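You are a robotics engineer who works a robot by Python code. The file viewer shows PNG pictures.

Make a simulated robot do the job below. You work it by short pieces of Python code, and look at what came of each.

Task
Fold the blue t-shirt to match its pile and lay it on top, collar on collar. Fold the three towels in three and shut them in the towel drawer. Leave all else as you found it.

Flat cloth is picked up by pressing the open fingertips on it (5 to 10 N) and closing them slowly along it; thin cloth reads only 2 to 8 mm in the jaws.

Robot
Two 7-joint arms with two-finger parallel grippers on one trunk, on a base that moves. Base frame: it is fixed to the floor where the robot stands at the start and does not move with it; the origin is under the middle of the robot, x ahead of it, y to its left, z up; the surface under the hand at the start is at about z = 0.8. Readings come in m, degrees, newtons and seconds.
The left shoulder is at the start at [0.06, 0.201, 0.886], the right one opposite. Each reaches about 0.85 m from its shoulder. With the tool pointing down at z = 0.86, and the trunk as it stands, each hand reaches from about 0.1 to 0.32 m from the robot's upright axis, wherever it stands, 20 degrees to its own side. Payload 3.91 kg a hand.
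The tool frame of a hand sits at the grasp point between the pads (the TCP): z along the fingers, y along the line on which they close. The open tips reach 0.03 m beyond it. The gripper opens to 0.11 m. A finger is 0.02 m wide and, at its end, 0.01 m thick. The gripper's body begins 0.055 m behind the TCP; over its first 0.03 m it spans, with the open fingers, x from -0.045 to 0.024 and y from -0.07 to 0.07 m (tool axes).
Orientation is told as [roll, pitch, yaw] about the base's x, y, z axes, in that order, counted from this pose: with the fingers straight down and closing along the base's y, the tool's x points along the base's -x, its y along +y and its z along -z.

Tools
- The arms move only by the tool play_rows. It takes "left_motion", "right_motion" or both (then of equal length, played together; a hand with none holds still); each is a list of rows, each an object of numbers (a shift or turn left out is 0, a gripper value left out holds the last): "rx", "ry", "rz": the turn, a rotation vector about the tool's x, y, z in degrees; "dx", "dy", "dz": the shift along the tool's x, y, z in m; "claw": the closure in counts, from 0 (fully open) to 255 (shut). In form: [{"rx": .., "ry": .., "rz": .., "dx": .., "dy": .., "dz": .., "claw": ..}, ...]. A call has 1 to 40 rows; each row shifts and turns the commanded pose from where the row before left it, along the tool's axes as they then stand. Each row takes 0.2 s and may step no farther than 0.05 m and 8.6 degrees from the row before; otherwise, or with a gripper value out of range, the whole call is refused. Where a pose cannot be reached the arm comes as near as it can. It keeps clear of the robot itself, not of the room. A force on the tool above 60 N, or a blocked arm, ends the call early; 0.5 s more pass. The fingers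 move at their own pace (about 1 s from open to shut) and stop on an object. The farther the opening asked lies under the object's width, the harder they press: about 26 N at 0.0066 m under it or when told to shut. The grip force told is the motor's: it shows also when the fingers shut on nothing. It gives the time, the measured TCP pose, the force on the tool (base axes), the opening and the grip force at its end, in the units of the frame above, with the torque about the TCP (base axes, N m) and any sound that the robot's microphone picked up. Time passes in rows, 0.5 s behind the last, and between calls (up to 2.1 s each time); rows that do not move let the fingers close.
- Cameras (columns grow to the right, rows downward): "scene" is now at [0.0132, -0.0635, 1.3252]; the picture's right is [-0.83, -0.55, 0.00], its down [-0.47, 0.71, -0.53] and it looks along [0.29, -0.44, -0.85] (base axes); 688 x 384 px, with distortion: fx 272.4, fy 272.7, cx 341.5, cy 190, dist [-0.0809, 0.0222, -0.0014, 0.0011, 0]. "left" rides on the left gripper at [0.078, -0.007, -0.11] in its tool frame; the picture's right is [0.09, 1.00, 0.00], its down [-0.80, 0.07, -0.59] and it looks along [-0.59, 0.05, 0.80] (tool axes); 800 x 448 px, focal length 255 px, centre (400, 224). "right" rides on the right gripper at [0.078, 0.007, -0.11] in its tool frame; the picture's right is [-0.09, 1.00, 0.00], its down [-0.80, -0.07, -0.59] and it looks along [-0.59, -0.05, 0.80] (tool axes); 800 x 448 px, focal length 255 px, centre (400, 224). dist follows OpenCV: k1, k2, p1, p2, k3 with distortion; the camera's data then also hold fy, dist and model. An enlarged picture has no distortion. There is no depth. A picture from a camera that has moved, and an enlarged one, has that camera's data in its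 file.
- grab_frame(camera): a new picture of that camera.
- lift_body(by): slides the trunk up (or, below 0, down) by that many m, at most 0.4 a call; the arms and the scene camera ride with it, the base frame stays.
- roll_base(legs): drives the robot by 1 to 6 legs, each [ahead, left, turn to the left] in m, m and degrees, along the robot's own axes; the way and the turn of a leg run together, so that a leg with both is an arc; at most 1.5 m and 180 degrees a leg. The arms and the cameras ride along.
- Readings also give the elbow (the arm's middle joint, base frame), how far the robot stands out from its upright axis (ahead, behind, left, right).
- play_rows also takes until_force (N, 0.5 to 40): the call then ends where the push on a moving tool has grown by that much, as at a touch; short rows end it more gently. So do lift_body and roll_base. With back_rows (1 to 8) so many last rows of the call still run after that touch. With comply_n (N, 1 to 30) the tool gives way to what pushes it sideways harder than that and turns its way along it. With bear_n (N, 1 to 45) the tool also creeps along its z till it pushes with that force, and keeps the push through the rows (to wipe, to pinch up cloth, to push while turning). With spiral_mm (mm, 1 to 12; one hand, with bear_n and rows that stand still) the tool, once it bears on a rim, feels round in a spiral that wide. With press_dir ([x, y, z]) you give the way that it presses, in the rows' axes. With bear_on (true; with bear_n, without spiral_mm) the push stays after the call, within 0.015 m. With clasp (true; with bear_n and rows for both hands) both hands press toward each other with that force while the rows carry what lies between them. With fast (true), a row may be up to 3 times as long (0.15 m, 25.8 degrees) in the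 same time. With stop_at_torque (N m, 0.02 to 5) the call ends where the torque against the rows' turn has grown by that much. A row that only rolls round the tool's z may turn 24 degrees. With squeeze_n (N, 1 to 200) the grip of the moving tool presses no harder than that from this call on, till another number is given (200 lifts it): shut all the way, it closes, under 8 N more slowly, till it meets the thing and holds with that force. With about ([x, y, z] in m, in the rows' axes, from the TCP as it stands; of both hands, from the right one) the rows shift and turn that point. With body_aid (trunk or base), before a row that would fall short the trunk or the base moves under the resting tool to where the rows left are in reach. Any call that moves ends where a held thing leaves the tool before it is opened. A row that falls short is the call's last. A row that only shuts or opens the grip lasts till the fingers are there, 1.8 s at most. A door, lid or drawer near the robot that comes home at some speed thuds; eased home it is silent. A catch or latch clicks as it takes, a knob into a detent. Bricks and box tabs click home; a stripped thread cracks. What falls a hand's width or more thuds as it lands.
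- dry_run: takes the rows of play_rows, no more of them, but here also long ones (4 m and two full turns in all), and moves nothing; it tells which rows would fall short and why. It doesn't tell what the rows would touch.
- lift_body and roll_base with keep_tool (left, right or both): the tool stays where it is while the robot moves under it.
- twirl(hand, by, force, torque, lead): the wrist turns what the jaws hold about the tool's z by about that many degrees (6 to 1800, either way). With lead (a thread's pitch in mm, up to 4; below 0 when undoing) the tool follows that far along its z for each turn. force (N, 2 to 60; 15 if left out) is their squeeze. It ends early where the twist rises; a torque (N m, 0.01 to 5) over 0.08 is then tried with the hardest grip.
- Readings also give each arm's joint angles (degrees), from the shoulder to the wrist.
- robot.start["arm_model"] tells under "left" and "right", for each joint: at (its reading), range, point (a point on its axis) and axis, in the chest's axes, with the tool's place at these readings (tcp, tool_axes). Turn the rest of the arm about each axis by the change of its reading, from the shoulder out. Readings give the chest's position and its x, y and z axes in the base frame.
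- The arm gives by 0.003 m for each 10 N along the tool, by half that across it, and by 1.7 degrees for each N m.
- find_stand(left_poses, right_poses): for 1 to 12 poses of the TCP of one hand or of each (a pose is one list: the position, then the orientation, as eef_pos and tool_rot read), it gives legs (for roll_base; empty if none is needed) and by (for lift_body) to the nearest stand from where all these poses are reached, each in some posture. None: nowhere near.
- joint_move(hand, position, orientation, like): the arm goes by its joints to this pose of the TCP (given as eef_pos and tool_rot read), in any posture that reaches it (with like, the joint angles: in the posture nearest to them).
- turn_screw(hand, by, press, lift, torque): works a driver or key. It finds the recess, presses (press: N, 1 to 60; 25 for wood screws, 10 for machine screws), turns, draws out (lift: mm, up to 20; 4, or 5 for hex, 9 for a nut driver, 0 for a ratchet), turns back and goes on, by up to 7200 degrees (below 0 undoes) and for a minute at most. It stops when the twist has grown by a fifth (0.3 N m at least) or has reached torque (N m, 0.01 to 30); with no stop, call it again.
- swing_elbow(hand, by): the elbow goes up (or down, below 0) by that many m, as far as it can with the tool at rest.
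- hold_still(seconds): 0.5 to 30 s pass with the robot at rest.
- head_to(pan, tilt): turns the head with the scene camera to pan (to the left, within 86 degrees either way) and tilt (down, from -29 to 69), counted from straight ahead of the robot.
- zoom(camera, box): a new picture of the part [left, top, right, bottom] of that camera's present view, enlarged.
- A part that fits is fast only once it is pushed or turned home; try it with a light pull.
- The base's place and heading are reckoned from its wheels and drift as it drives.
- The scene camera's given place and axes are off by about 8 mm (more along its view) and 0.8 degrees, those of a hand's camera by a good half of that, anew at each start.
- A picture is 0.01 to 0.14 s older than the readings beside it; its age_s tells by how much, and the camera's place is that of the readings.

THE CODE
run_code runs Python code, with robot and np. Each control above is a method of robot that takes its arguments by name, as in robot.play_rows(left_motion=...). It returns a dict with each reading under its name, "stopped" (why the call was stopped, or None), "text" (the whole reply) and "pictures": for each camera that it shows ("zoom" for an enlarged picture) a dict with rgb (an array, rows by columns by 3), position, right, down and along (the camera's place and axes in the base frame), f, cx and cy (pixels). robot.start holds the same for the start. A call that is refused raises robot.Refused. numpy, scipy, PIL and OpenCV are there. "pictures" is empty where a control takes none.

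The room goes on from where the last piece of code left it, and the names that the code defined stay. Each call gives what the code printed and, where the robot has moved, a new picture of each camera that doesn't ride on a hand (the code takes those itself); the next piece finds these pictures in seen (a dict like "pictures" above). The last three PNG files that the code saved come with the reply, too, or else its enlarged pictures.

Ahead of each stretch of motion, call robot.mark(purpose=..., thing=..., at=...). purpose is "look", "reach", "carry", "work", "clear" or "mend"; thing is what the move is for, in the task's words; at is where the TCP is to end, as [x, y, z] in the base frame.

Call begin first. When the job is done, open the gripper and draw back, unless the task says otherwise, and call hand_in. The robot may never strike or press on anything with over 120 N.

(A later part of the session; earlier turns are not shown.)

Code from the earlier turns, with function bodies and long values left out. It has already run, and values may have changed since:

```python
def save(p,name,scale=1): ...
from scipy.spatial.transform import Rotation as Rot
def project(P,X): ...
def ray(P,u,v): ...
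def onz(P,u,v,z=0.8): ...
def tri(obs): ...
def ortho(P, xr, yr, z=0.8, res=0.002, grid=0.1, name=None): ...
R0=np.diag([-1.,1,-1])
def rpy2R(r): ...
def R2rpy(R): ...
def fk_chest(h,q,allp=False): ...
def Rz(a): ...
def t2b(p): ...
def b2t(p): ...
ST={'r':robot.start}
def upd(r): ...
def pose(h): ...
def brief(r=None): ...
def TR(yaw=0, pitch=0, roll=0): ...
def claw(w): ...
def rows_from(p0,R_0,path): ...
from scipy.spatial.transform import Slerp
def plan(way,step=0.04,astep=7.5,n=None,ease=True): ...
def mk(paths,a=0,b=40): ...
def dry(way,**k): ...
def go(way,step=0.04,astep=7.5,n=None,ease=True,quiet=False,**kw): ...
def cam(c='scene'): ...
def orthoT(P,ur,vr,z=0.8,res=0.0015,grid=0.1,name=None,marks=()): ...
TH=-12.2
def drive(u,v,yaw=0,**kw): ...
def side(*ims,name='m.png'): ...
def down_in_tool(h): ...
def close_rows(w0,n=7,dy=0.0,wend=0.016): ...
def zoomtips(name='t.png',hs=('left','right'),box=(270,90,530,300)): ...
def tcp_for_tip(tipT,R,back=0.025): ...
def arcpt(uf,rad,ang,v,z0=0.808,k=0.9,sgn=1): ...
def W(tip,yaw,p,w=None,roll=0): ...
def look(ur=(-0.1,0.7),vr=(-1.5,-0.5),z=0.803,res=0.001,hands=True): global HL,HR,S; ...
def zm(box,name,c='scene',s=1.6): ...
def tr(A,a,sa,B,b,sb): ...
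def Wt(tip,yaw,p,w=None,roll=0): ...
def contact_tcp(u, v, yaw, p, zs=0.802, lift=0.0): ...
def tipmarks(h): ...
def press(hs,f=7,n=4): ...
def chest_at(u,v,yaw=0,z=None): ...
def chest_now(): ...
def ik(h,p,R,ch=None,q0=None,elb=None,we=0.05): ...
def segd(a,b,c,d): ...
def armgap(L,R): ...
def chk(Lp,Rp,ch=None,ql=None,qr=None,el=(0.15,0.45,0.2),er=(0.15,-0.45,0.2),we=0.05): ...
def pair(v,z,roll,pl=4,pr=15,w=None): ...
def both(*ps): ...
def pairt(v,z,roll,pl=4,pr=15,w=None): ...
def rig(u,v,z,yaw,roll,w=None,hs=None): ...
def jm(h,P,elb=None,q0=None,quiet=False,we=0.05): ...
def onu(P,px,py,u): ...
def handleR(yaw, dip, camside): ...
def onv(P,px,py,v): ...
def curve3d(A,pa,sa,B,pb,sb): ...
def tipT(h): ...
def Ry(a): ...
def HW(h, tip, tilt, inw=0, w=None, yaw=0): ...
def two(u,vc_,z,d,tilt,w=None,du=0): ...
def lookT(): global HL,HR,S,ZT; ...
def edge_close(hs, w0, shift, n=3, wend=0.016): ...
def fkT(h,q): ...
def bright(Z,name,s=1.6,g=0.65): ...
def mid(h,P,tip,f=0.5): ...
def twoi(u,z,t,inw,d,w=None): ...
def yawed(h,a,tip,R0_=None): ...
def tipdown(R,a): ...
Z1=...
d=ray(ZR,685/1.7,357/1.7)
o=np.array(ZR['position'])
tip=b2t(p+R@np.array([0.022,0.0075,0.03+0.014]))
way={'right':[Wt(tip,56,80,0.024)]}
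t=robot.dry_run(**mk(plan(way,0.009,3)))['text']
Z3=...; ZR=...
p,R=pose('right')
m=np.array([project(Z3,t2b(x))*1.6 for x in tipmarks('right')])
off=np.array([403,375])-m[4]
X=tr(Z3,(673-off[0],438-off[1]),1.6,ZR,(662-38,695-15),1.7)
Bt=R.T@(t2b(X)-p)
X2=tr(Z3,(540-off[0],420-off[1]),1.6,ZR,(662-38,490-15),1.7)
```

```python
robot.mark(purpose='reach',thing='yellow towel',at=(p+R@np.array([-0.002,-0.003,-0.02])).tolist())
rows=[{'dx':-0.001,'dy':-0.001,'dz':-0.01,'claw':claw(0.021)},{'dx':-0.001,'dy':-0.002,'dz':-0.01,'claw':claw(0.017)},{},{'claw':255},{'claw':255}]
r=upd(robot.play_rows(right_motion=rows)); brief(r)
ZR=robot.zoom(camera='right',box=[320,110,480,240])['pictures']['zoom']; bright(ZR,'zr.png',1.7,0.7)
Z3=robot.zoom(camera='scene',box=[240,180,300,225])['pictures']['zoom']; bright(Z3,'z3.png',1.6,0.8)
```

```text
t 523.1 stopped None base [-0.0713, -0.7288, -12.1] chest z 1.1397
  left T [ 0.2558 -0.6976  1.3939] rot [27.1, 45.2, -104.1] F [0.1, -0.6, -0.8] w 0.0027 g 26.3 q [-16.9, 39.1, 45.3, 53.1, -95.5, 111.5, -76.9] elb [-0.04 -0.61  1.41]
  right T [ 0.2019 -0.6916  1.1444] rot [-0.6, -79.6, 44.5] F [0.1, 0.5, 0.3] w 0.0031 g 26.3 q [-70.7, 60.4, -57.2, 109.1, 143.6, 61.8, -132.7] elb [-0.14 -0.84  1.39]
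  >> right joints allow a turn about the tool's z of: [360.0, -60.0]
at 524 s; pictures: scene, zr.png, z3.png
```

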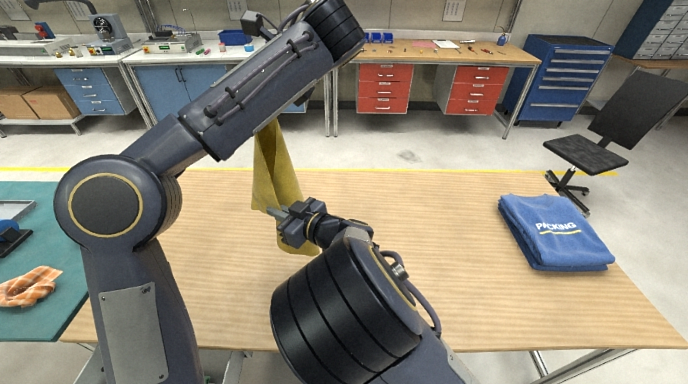

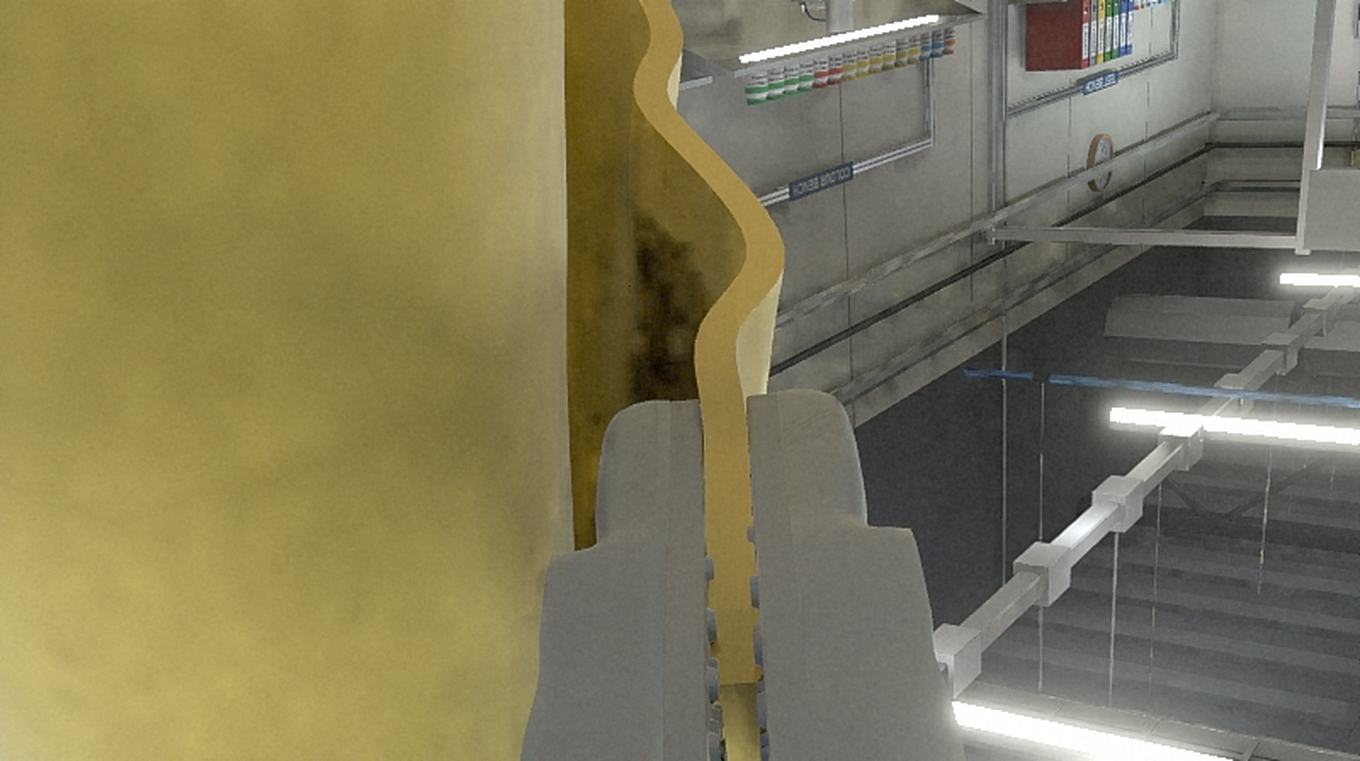

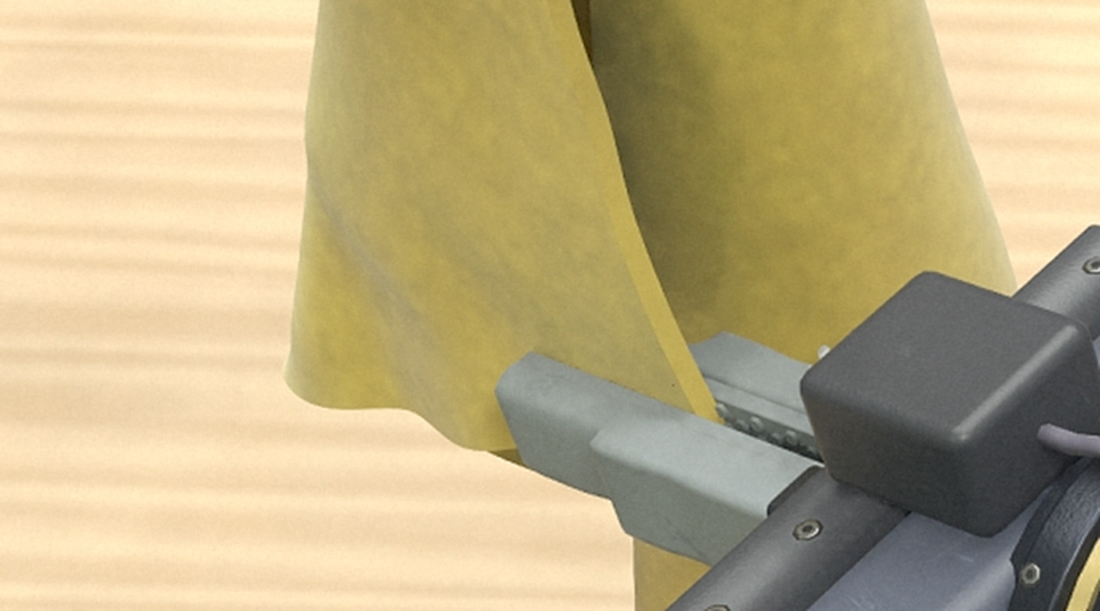

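```python
def HWi(tip,tilt,inw,w=None):
    R=Rz(TH)@Ry(-tilt)@Rz(90)@Ry(inw)@R0
    return (tcp_for_tip(tip,R,0.03),R,w)
def Lpsi(tip,tilt,psi,side_=0):
    R=Rz(TH)@Ry(-tilt)@Rot.from_euler('x',side_,degrees=True).as_matrix()@Rz(psi-180)@R0
    return (tcp_for_tip(tip,R,0.03),R,None)
def RT(pt,tilt,inw,w=None):   # right hand, TCP on the point
    R=HW('right',pt,tilt,inw)[1]; return (t2b(pt),R,w)
def RW(pt,yaw,pitch): return (t2b(pt),TR(yaw,pitch,0),None)
VC=-0.84
Lw=[Lpsi([0.275,-0.68,1.36],36,120,12),Lpsi([0.285,-0.69,1.335],35,175,-8),Lpsi([0.297,-0.708,1.305],37,228,-33),HWi([0.31,VC+0.12,1.28],40,62)]
Rend=RT([0.31,VC-0.12,1.28],42,10)
R3=Slerp([0,1],Rot.from_matrix(np.array([TR(86,58,0),Rend[1]])))([0.5]).as_matrix()[0]
Rw=[RW([0.19,-0.775,1.175],72,76),RW([0.21,-0.855,1.205],86,58),(t2b([0.255,-0.915,1.24]),R3,None),Rend]
way={'left':Lw,'right':Rw}
paths=plan(way,0.03,7); print(len(paths['left']))
print([round(float(np.linalg.norm(a[0]+a[1][:,2]*0.03-b[0])),3) for a,b in zip(paths['left'],paths['right'])])
dry(way,step=0.03,astep=7)
ql=ST['r']['left_joint angles']; qr=ST['r']['right_joint angles']
for a,b in list(zip(paths['left'],paths['right']))[::4]+[(paths['left'][-1],paths['right'][-1])]:
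    A_,B_=chk(a,b,None,list(ql),list(qr),(0.12,0.35,0.3),(0.12,-0.35,0.3),0.02); ql,qr=A_[0],B_[0]
```

```text
38
[0.239, 0.237, 0.236, 0.234, 0.232, 0.231, 0.23, 0.228, 0.227, 0.226, 0.225, 0.224, 0.223, 0.221, 0.221, 0.22, 0.22, 0.221, 0.222, 0.223, 0.223, 0.222, 0.221, 0.221, 0.22, 0.219, 0.22, 0.221, 0.222, 0.223, 0.224, 0.226, 0.228, 0.23, 0.232, 0.235, 0.237, 0.24]
rows 38 every row is in reach
L [-25.  36.  26.  52. -82. 105. -74.] err 0.000 0.0 elb [-0.06 -0.62  1.43] | R [ -29.   41.   -1.  109.  142.   38. -172.] err 0.000 0.0 elb [-0.04 -1.02  1.42] gap 0.253
L [-24.  33.  23.  51. -72. 101. -60.] err 0.000 0.0 elb [-0.07 -0.61  1.43] | R [ -13.   38.   14.  111.  129.   31. -170.] err 0.000 0.0 elb [-0.04 -1.09  1.41] gap 0.247
L [-20.  29.  25.  55. -63.  94. -41.] err 0.000 0.0 elb [-0.09 -0.59  1.44] | R [  -6.   34.   17.  110.  105.   31. -151.] err 0.000 0.0 elb [-0.05 -1.12  1.41] gap 0.240
L [-13.  25.  27.  59. -54.  85. -20.] err 0.000 0.0 elb [-0.1  -0.56  1.44] | R [  -2.   31.   16.  105.   76.   37. -126.] err 0.000 0.0 elb [-0.06 -1.13  1.41] gap 0.235
L [ -8.  23.  28.  60. -43.  79.   1.] err 0.000 0.0 elb [-0.11 -0.55  1.44] | R [   0.   29.   15.   96.   49.   47. -103.] err 0.000 0.0 elb [-0.08 -1.14  1.42] gap 0.234
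L [ -1.  21.  29.  64. -30.  71.  21.] err 0.000 0.0 elb [-0.12 -0.53  1.44] | R [  2.  28.  16.  87.  31.  56. -91.] err 0.000 0.0 elb [-0.08 -1.15  1.42] gap 0.237
L [  6.  21.  28.  66. -13.  65.  35.] err 0.000 0.0 elb [-0.12 -0.52  1.43] | R [  2.  25.  19.  84.  14.  52. -84.] err 0.000 0.0 elb [-0.1  -1.15  1.43] gap 0.237
L [11. 21. 25. 69.  5. 58. 43.] err 0.000 0.0 elb [-0.12 -0.51  1.43] | R [  1.  23.  21.  82.  -3.  50. -77.] err 0.000 0.0 elb [-0.11 -1.15  1.43] gap 0.242
L [12. 26. 20. 67. 24. 64. 45.] err 0.000 0.0 elb [-0.09 -0.5   1.41] | R [ -1.  23.  22.  80. -21.  48. -69.] err 0.000 0.0 elb [-0.11 -1.15  1.43] gap 0.252
L [13. 30. 15. 66. 39. 68. 48.] err 0.000 0.0 elb [-0.07 -0.5   1.4 ] | R [ -2.  24.  23.  78. -36.  48. -63.] err 0.000 0.0 elb [-0.1  -1.14  1.43] gap 0.264
L [12. 31. 12. 66. 43. 69. 48.] err 0.000 0.0 elb [-0.07 -0.5   1.4 ] | R [ -2.  24.  25.  77. -40.  48. -61.] err 0.000 0.0 elb [-0.1  -1.14  1.43] gap 0.267
at 526 s; pictures: scene
```

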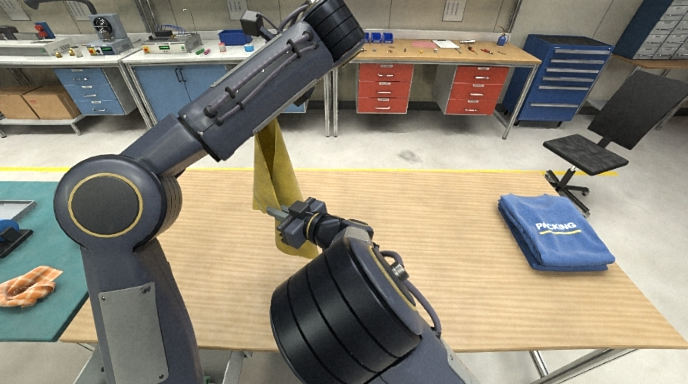

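```python
robot.mark(purpose='work',thing='yellow towel',at=np.asarray(Rend[0]).tolist())
go(way,step=0.03,astep=7)
Z1=robot.zoom(camera='scene',box=[240,110,450,280])['pictures']['zoom']; bright(Z1,'z1.png',1.8,0.85)
zoomtips()
```

```text
t 535.2 stopped None base [-0.0713, -0.7288, -12.1] chest z 1.1397
  left T [ 0.3008 -0.6947  1.291 ] rot [-60.3, 42.7, 27.8] F [-0.1, -0.1, -0.6] w 0.0027 g 25.5 q [32.0, 37.3, 50.3, 66.7, 16.8, 61.5, 61.6] elb [-0.07 -0.45  1.36]
  right T [ 0.3099 -0.9605  1.2793] rot [-42.5, -7.4, 84.5] F [-0.1, -0.4, -0.4] w 0.0031 g 26.6 q [-62.8, 57.0, -98.5, 77.9, 68.9, 62.9, -124.1] elb [-0.11 -0.87  1.4 ]
  >> left joints allow a turn about the tool's z of: [270.0, -120.0] | right joints allow a turn about the tool's z of: [300.0, -50.0]
at 536 s; pictures: scene, z1.png, t.png
```

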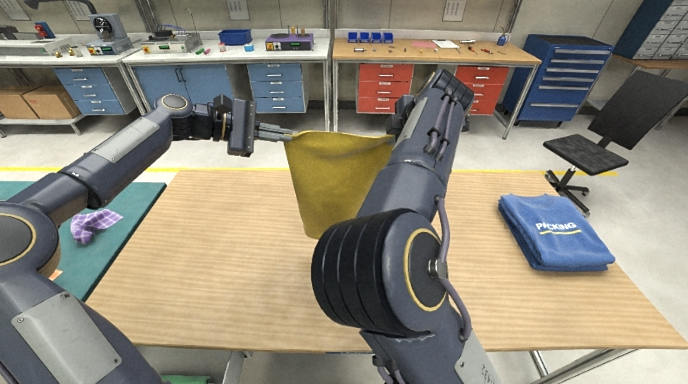

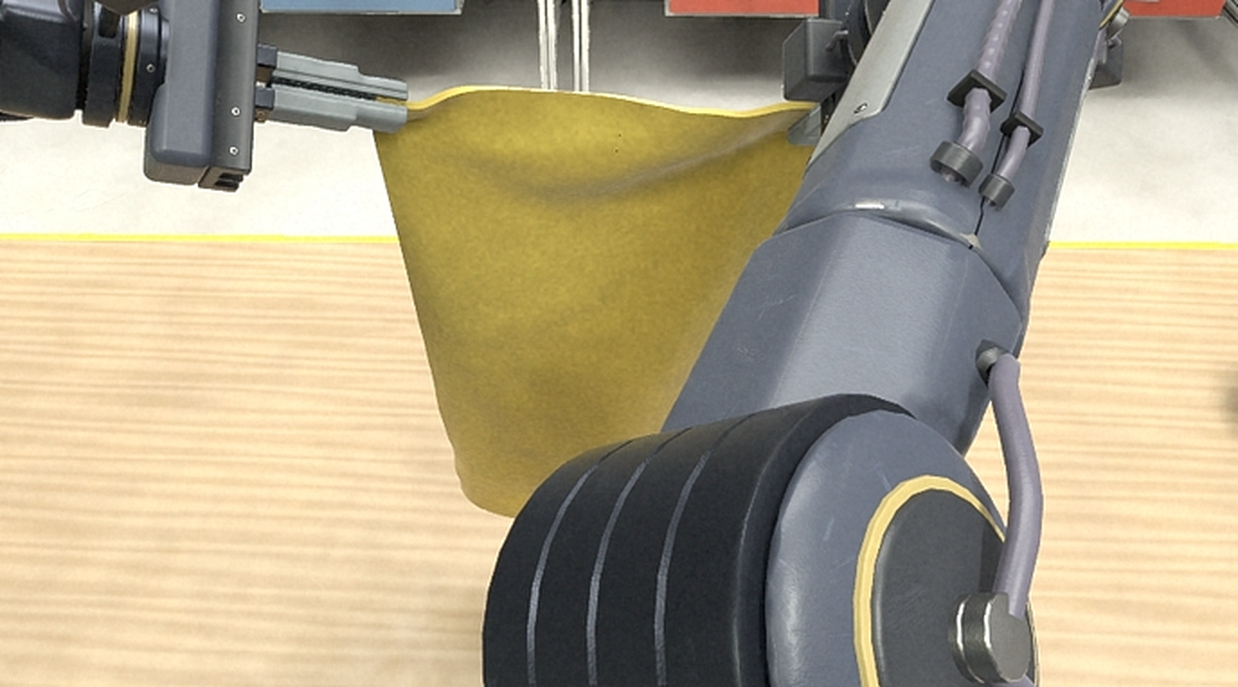

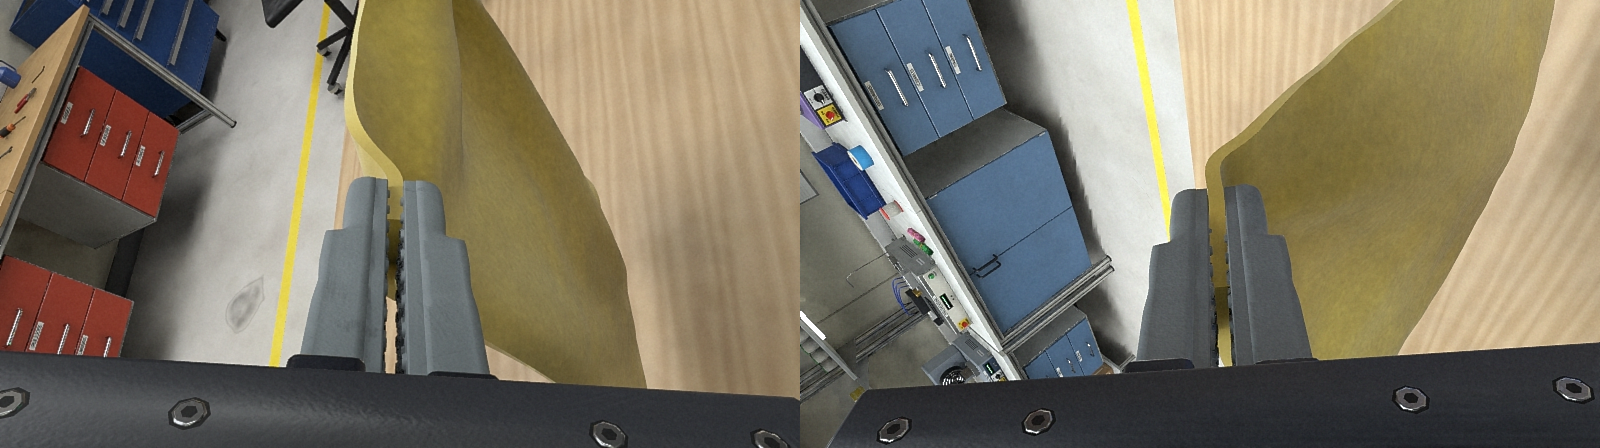

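```python
r=upd(robot.swing_elbow(hand='right',by=0.12)); brief(r)
```

```text
t 538.1 stopped None base [-0.0713, -0.7288, -12.1] chest z 1.1398
  left T [ 0.3003 -0.6957  1.2906] rot [-60.3, 42.7, 27.9] F [-0.5, 0.1, -0.5] w 0.0027 g 26.1 q [32.1, 37.2, 50.3, 67.0, 16.9, 61.4, 61.6] elb [-0.07 -0.45  1.36]
  right T [ 0.31   -0.9609  1.2792] rot [-42.6, -7.5, 84.5] F [-0.1, -0.5, -0.2] w 0.0031 g 26.3 q [-59.9, 37.0, -69.4, 77.9, 33.4, 45.8, -107.4] elb [-0.14 -0.97  1.45]
  >> right hand out of reach, approached as far as the arm can: row 1
at 538 s; pictures: scene
```

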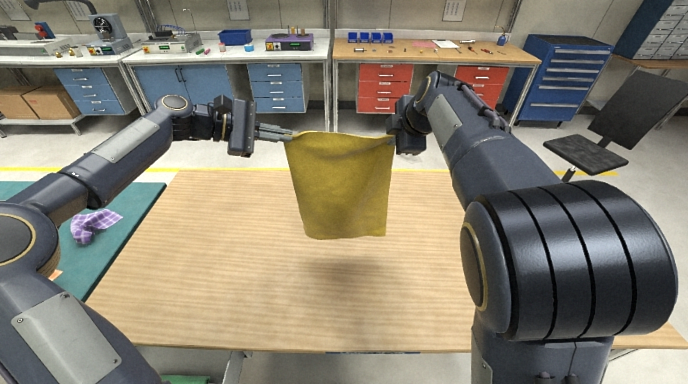

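```python
Z1=robot.zoom(camera='scene',box=[260,120,420,255])['pictures']['zoom']; bright(Z1,'z1.png',1.8,0.85)
HR=cam('right'); HL=cam('left'); side(bright(HL,None,1,0.8),bright(HR,None,1,0.8),name='h.png')
```

```text
at 539 s; pictures: z1.png, h.png
```

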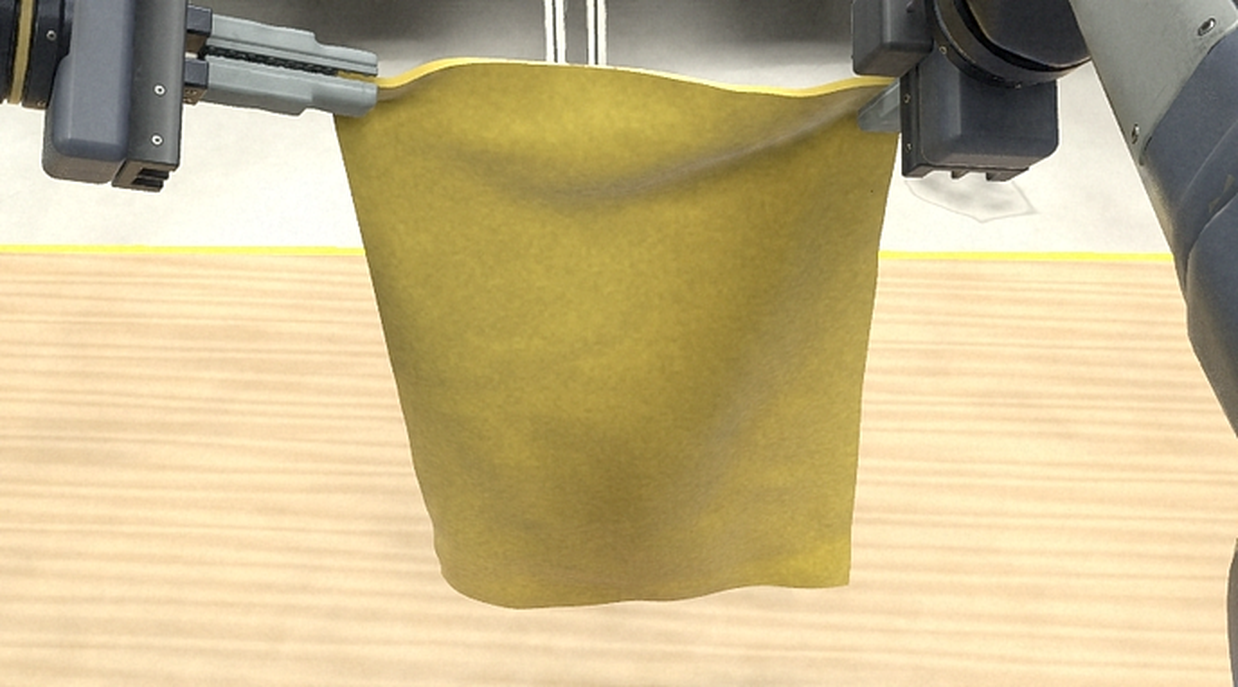

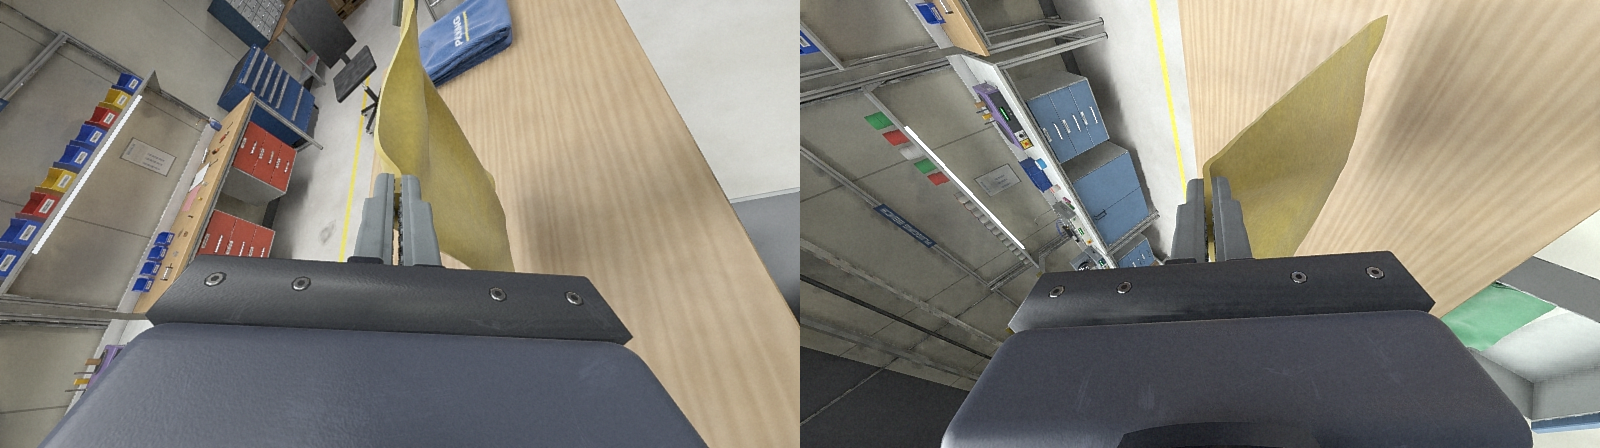

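```python
for u in (0.31,0.33): print([onu(Z1,px[0]/1.8,px[1]/1.8,u).round(3) for px in [(440,565),(510,607),(849,584),(335,115),(898,130)]])
top=np.array([(378,84),(410,76),(445,62),(480,59),(560,63),(640,70),(730,88),(800,94),(860,80),(895,80)]); print(np.linalg.norm(np.diff(top,axis=0),axis=1).sum(),np.linalg.norm(top[-1]-top[0]))
def twoY(u,z,d,t,il=66,ir=10,w=None): return HWi([u,VC+d/2,z],t,il,w),RT([u,VC-d/2,z+0.0],t,ir,w)
D_=0.252
seq=[(0.39,1.25,42,70),(0.43,1.20,42,72),(0.38,1.16,38,72),(0.27,1.08,30,70),(0.16,0.99,18,66),(0.07,0.93,8,60),(0.01,0.895,0,55)]
way=both(*[twoY(u,z,D_,t,il) for u,z,t,il in seq])
fold=both(*[twoY(u,z,D_,t,il) for u,z,t,il in [(0.05,0.885,-12,52),(0.11,0.887,-22,48),(0.17,0.865,-28,44),(0.21,0.84,-30,42)]])
dry(way,step=0.03); dry({h:way[h]+fold[h] for h in way},step=0.03)
```

```text
[array([ 0.31 , -0.724,  0.935]), array([ 0.31 , -0.765,  0.893]), array([ 0.31 , -0.98 ,  0.916]), array([ 0.31 , -0.705,  1.26 ]), array([ 0.31 , -0.966,  1.252])]
[array([ 0.33, -0.72,  0.91]), array([ 0.33 , -0.762,  0.867]), array([ 0.33 , -0.985,  0.891]), array([ 0.33 , -0.7  ,  1.247]), array([ 0.33 , -0.971,  1.239])]
524.8656491537107 517.0154736562533
rows 26 every row is in reach
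rows 35 every row is in reach
at 539 s; pictures: scene
```

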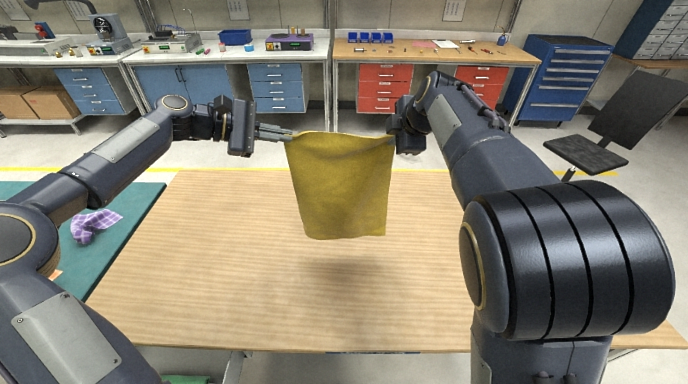

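```python
D_=0.249
way=both(*[twoY(u,z,D_,t,il) for u,z,t,il in seq])
robot.mark(purpose='work',thing='yellow towel',at=t2b([0.01,VC,0.90]).tolist())
go(way,step=0.03)
r=upd(robot.head_to(pan=0,tilt=55))
lookT()
```

```text
t 544.7 stopped None base [-0.0713, -0.7288, -12.1] chest z 1.1396
  left T [ 0.0104 -0.691   0.9115] rot [-0.1, 55.4, 77.6] F [-0.6, -1.2, -0.5] w 0.0027 g 25.9 q [57.0, 49.5, 30.8, 125.7, 13.0, 29.8, 45.6] elb [-0.1  -0.36  1.27]
  right T [ 0.0111 -0.9642  0.8948] rot [-0.1, -10.0, 77.8] F [0.5, 0.9, 0.4] w 0.0031 g 25.8 q [-31.6, 45.4, -29.1, 133.8, 59.2, 12.1, -138.7] elb [-0.04 -1.01  1.41]
  >> left joints allow a turn about the tool's z of: [290.0, -170.0] | right joints allow a turn about the tool's z of: [330.0, -160.0]
at 546 s; pictures: scene, h.png, o1.png
```

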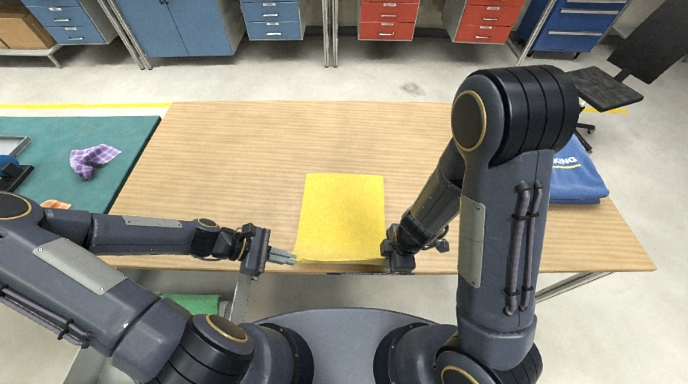

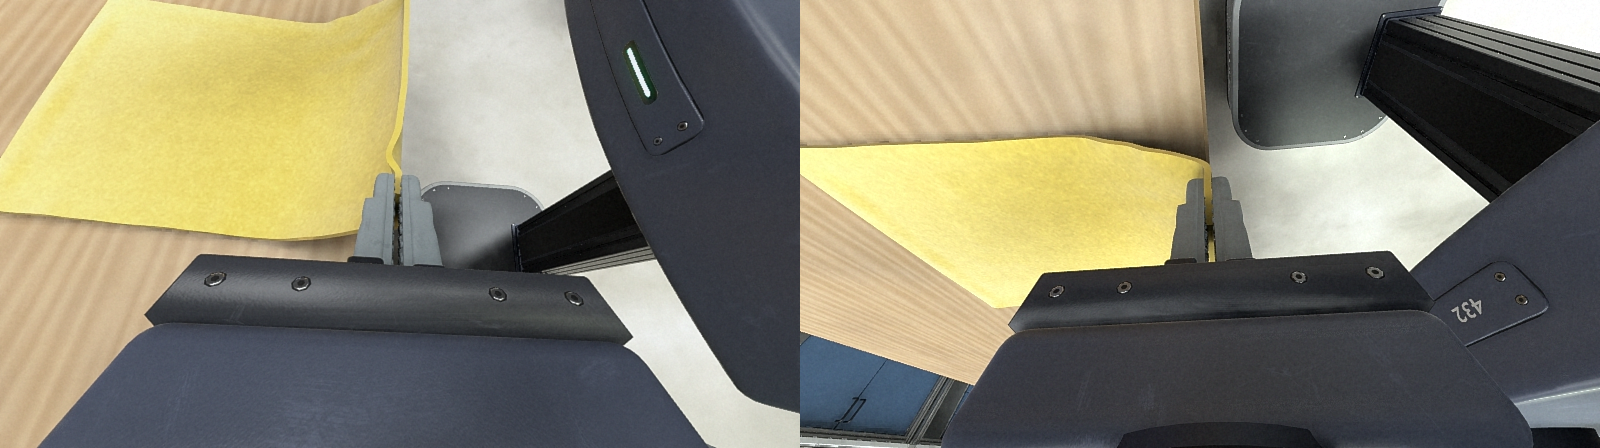

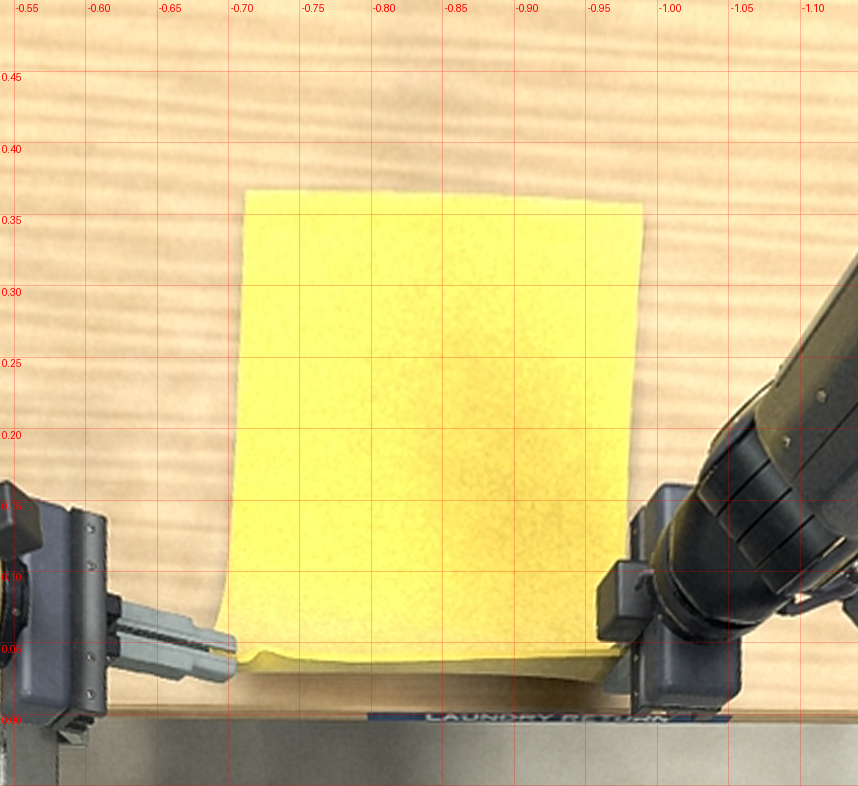

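```python
def twoY2(u,z,tl,tr_,il,vc,dz=0,w=None,du=0.004,d=0.249): return HWi([u+du,vc+d/2,z],tl,il,w),RT([u-du,vc-d/2,z+dz],tr_,10,w)
fold=both(twoY2(0.052,0.887,-12,-12,53,-0.841),twoY2(0.108,0.887,-22,-26,50,-0.843),twoY2(0.166,0.864,-29,-36,47,-0.845,0.004),twoY2(0.207,0.834,-32,-41,46,-0.846,0.007))
t=robot.dry_run(**mk(plan(fold,0.022,6)))['text']; print(t)
if 'every row' in t:
    robot.mark(purpose='work',thing='yellow towel',at=t2b([0.21,VC,0.845]).tolist())
    go(fold,step=0.022,astep=6)
    lookT()
```

```text
every row is in reach
t 548.7 stopped None base [-0.0713, -0.7288, -12.1] chest z 1.1385
  left T [ 0.2223 -0.6999  0.8511] rot [41.8, 37.6, 106.8] F [-0.1, -1.9, 0.2] w 0.0027 g 25.6 q [20.5, 75.2, 12.7, 59.1, 9.9, 75.8, 89.3] elb [ 0.06 -0.5   1.18]
  right T [ 0.2032 -0.9704  0.8408] rot [41.5, -7.7, 71.2] F [0.4, 2.6, 0.4] w 0.0031 g 25.8 q [-14.6, 87.2, -42.9, 49.2, 33.6, 94.6, -96.7] elb [ 0.09 -0.97  1.18]
  >> left joints allow a turn about the tool's z of: [290.0, -100.0] | right joints allow a turn about the tool's z of: [280.0, -90.0]
at 549 s; pictures: scene, h.png, o1.png
```

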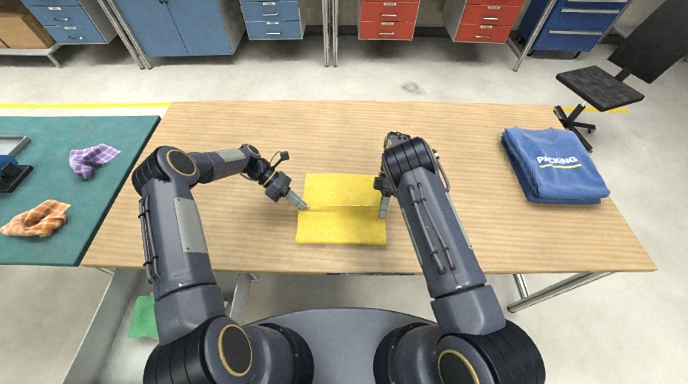

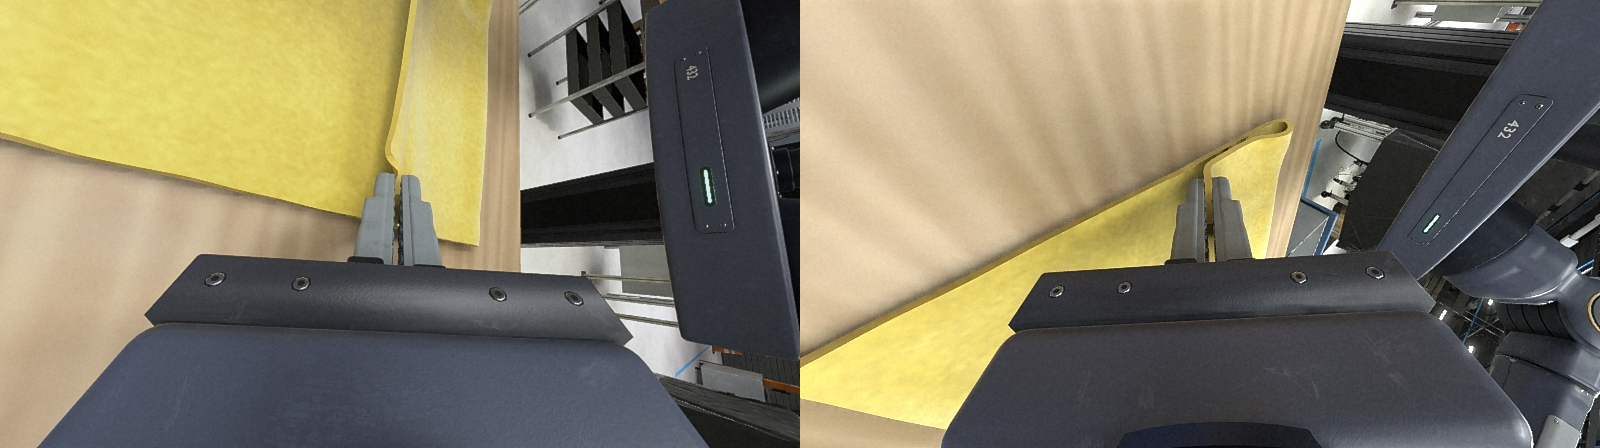

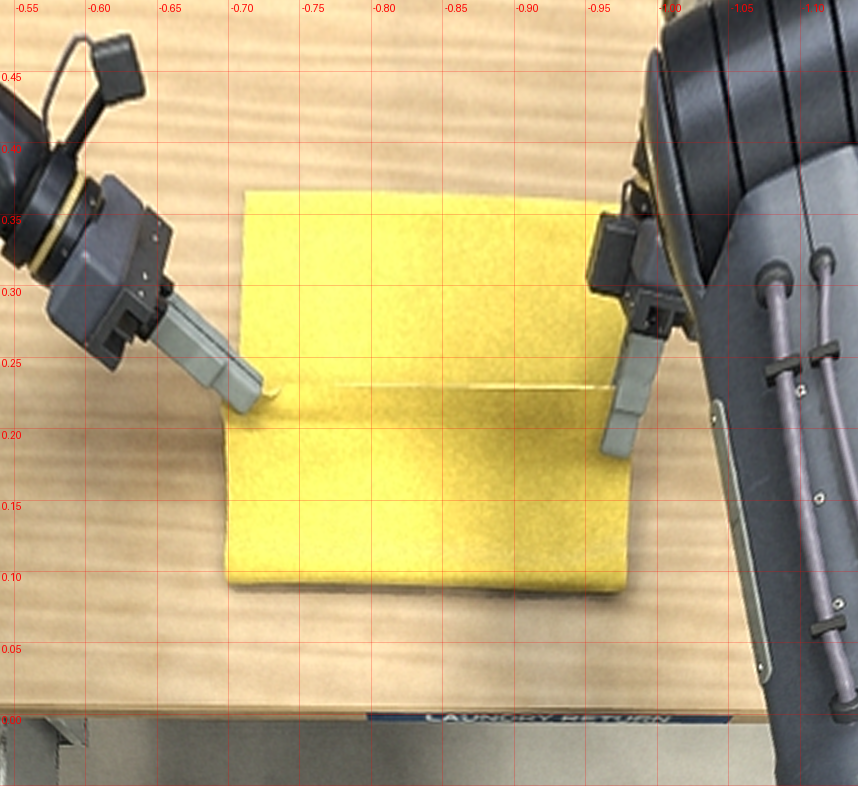

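```python
robot.mark(purpose='clear',thing='yellow towel',at=t2b([0.26,VC,0.87]).tolist())
go({'left':[HWi([0.214,-0.721,0.836],-32,46,0.028)],'right':[RT([0.208,-0.9705,0.848],-41,10,0.026)]},n=3,ease=False,quiet=True)
way={'left':[HWi([0.245,-0.708,0.846],-30,42,0.028),HWi([0.298,-0.715,0.858],-20,24,0.035),HWi([0.345,-0.725,0.842],-7,5,0.035),HWi([0.357,-0.727,0.822],-3,0,0.035)],
     'right':[HW('right',[0.242,-0.968,0.832],-41,10,0.026),HW('right',[0.292,-0.971,0.853],-25,7,0.035),HW('right',[0.338,-0.973,0.842],-7,2,0.035),HW('right',[0.349,-0.973,0.822],-3,0,0.035)]}
t=robot.dry_run(**mk(plan(way,0.022,6)))['text']; print(t)
if 'every row' in t:
    robot.mark(purpose='reach',thing='yellow towel',at=t2b([0.353,VC,0.835]).tolist())
    go(way,step=0.022,astep=6)
    lookT()
    for h in ('left','right'): globals()['Z'+h]=robot.zoom(camera=h,box=[290,90,510,270])['pictures']['zoom']
    side(Zleft,Zright,name='h.png')
```

```text
every row is in reach
t 553.6 stopped None base [-0.0713, -0.7288, -12.1] chest z 1.1391
  left T [ 0.3589 -0.7291  0.8526] rot [3.1, -0.4, 77.6] F [-0.3, -0.5, 0.2] w 0.0348 g 0.0 q [-7.7, 83.0, -7.1, 35.5, -14.0, 67.5, 102.7] elb [ 0.09 -0.67  1.19]
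  right T [ 0.3508 -0.9726  0.8518] rot [2.9, 0.2, 77.7] F [0.0, -0.2, 0.8] w 0.035 g 0.1 q [-18.8, 86.3, -49.0, 41.8, 32.6, 66.4, -94.7] elb [ 0.08 -0.95  1.2 ]
  >> left joints allow a turn about the tool's z of: [280.0, -70.0] | right joints allow a turn about the tool's z of: [270.0, -90.0]
at 554 s; pictures: scene, o1.png, h.png
```

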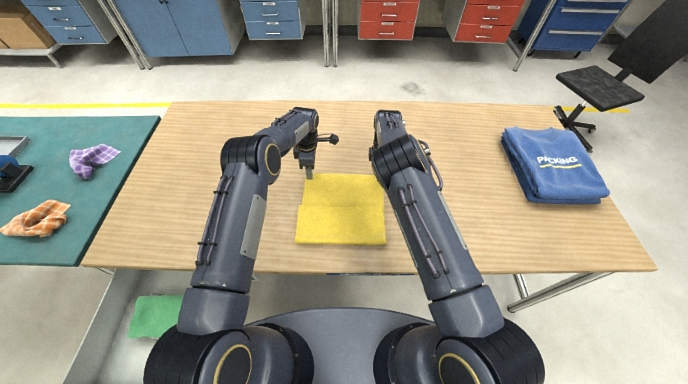

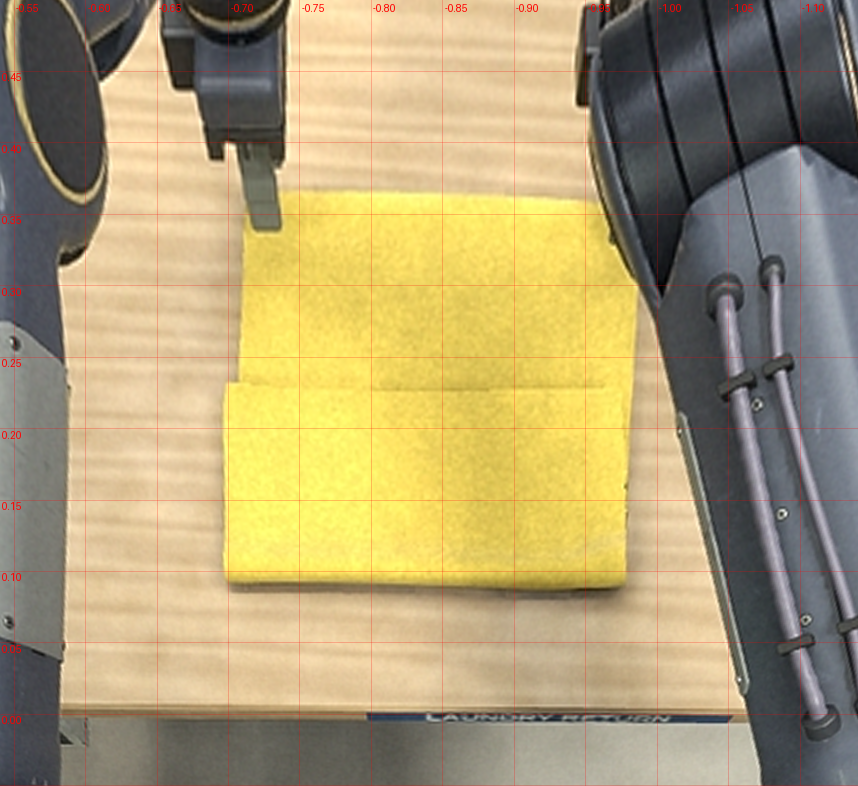

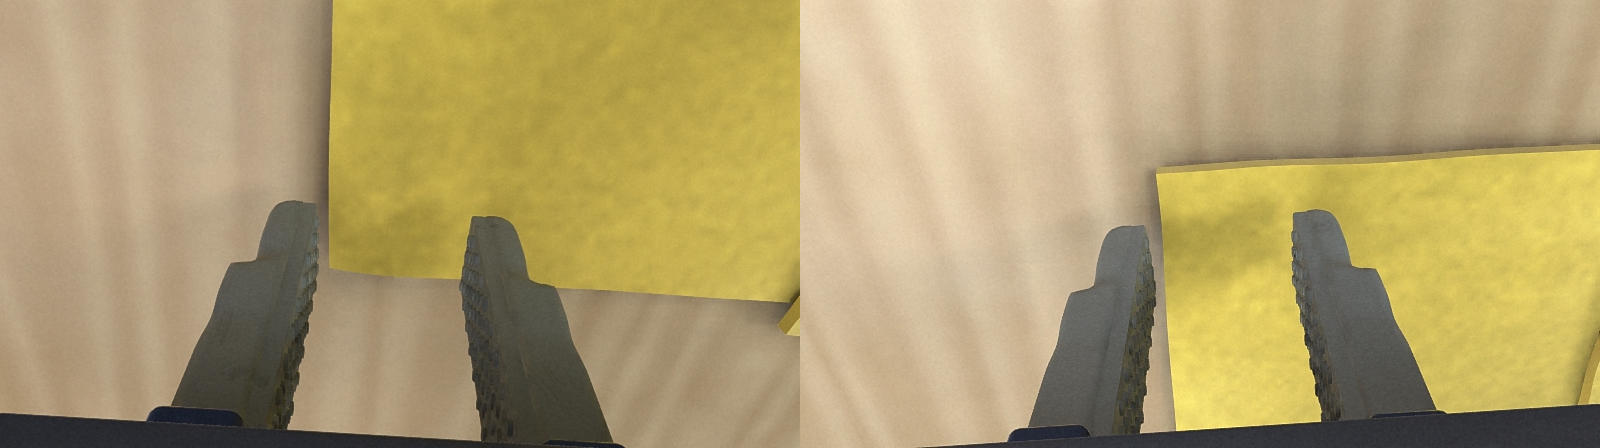

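```python
cl=b2t(onz(Zleft,329,269,0.806)); cr=b2t(onz(Zright,357,174,0.806)); print(cl,cr,tipT('left'),tipT('right'))
vl=cl[1]-0.016; vr=cr[1]+0.016
way={'left':[HWi([0.3605,vl,0.816],-2.5,0,0.035),HWi([0.3605,vl,0.807],-2.5,0,0.035)],'right':[HW('right',[0.351,vr,0.816],-2.5,0,0.035),HW('right',[0.351,vr,0.807],-2.5,0,0.035)]}
assert abs(vl+0.727)<0.01 and abs(vr+0.973)<0.01
go(way,step=0.01,quiet=True)
r=press(['left','right'],f=6); brief(r)
zoomtips('t0.png',box=(290,90,510,270))
r=edge_close(['left','right'],0.035,[-0.009,0,0],n=2)
zoomtips(box=(290,90,510,270))
```

```text
[ 0.37486362 -0.71157269  0.806     ] [ 0.35839951 -0.98693862  0.806     ] [ 0.35726568 -0.72891005  0.82264463] [ 0.34924689 -0.97274285  0.8218386 ]
t 556.4 stopped None base [-0.0713, -0.7288, -12.1] chest z 1.1391
  left T [ 0.362 -0.727  0.832] rot [2.3, 0.2, 77.6] F [-0.5, -0.2, 5.3] w 0.0348 g 0.3 q [-6.5, 85.7, -7.1, 33.3, -13.7, 65.9, 101.9] elb [ 0.09 -0.67  1.18]
  right T [ 0.3523 -0.9706  0.8325] rot [2.6, 0.2, 77.8] F [-1.2, -0.3, 4.4] w 0.0354 g 0.6 q [-17.5, 88.7, -48.4, 39.5, 32.4, 65.4, -93.9] elb [ 0.08 -0.95  1.18]
  >> right joints allow a turn about the tool's z of: [270.0, -90.0]
t 562.4 stopped None base [-0.0713, -0.7288, -12.1] chest z 1.1391
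  left T [ 0.3527 -0.7272  0.8323] rot [2.6, 0.3, 77.7] F [-2.1, -0.7, 7.9] w 0.0077 g 3.6 q [-6.8, 83.7, -7.2, 37.7, -13.7, 63.8, 102.6] elb [ 0.09 -0.66  1.19]
  right T [ 0.3432 -0.9703  0.8329] rot [2.4, 0.2, 78.0] F [0.5, 0.4, 5.4] w 0.0043 g 26.3 q [-19.0, 87.2, -47.8, 44.1, 32.5, 62.9, -95.3] elb [ 0.08 -0.94  1.19]
  >> left joints allow a turn about the tool's z of: [280.0, -80.0] | right joints allow a turn about the tool's z of: [270.0, -90.0]
at 562 s; pictures: scene, t0.png, t.png
```

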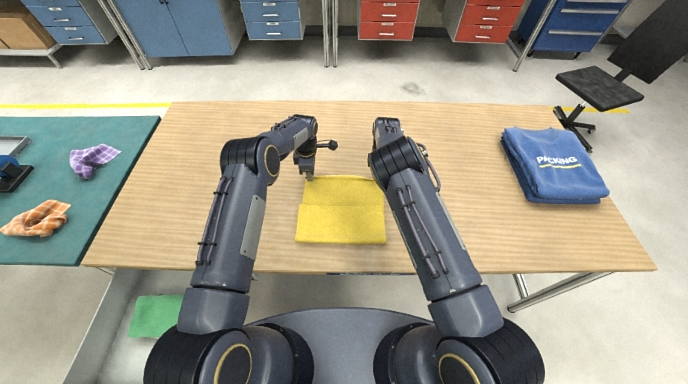

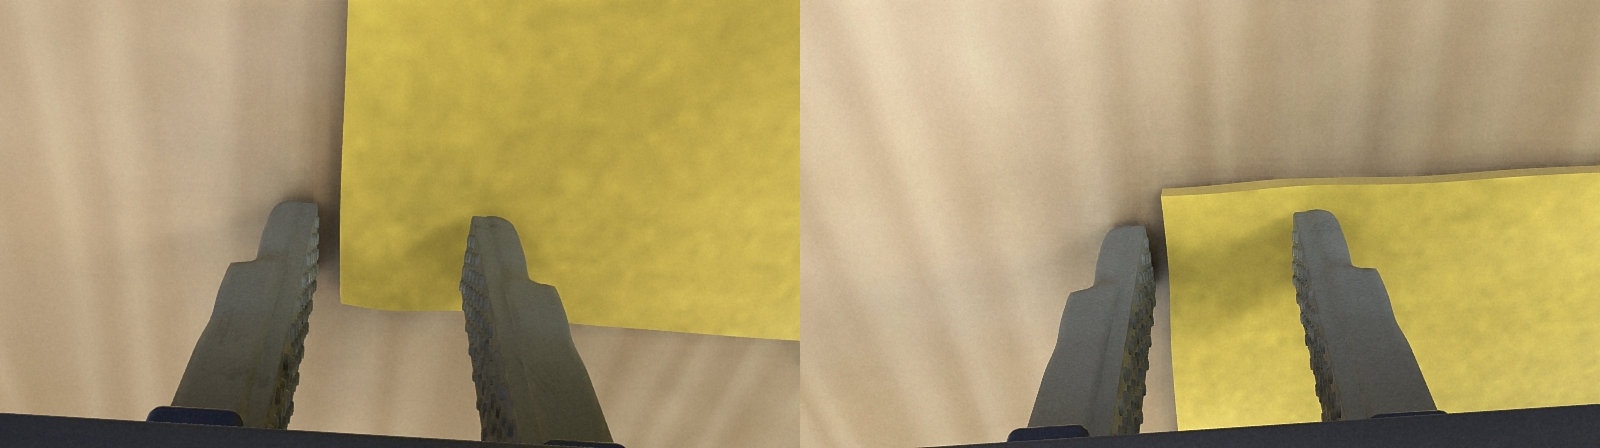

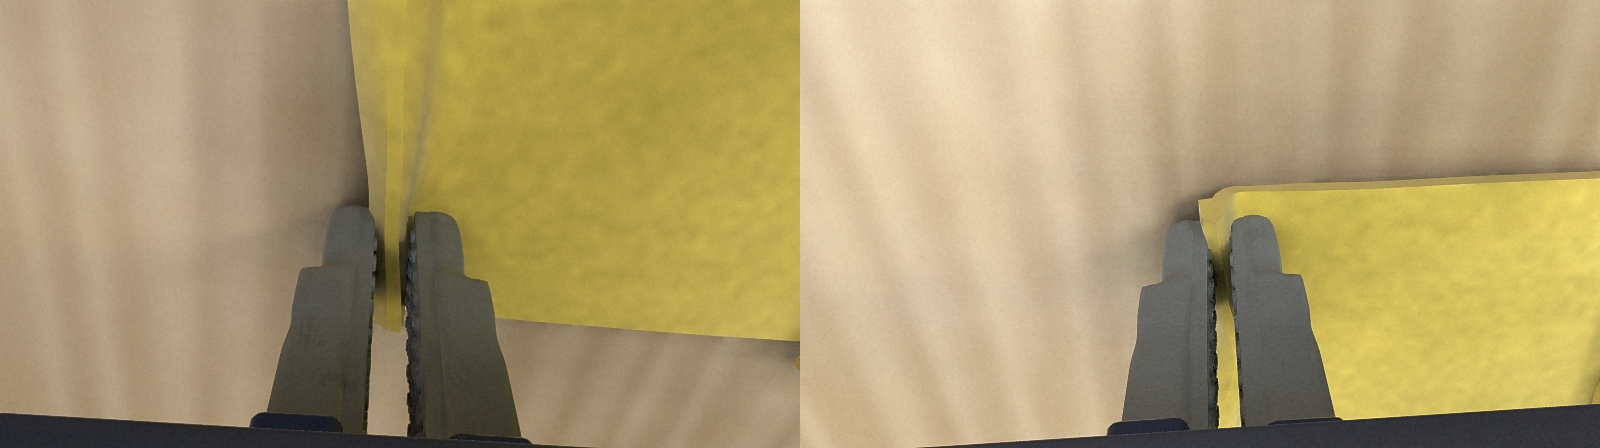

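```python
robot.mark(purpose='work',thing='yellow towel',at=t2b([0.12,VC,0.86]).tolist())
r=upd(robot.play_rows(left_motion=[{'dz':-0.002,'claw':255},{'claw':255}])); brief(r)
zoomtips(box=(290,90,510,270))
```

```text
t 562.9 stopped None base [-0.0713, -0.7288, -12.1] chest z 1.139
  left T [ 0.3529 -0.7271  0.8325] rot [2.6, 0.3, 77.7] F [-1.5, -0.5, 4.6] w 0.0075 g 3.4 q [-6.9, 83.7, -7.2, 37.8, -13.7, 63.8, 102.6] elb [ 0.09 -0.66  1.19]
  right T [ 0.3433 -0.9703  0.8329] rot [2.5, 0.2, 78.0] F [0.1, 0.7, 6.0] w 0.0043 g 25.8 q [-19.0, 87.2, -47.8, 44.2, 32.5, 62.9, -95.3] elb [ 0.08 -0.94  1.19]
  >> left joints allow a turn about the tool's z of: [280.0, -80.0]
at 563 s; pictures: scene, t.png
```

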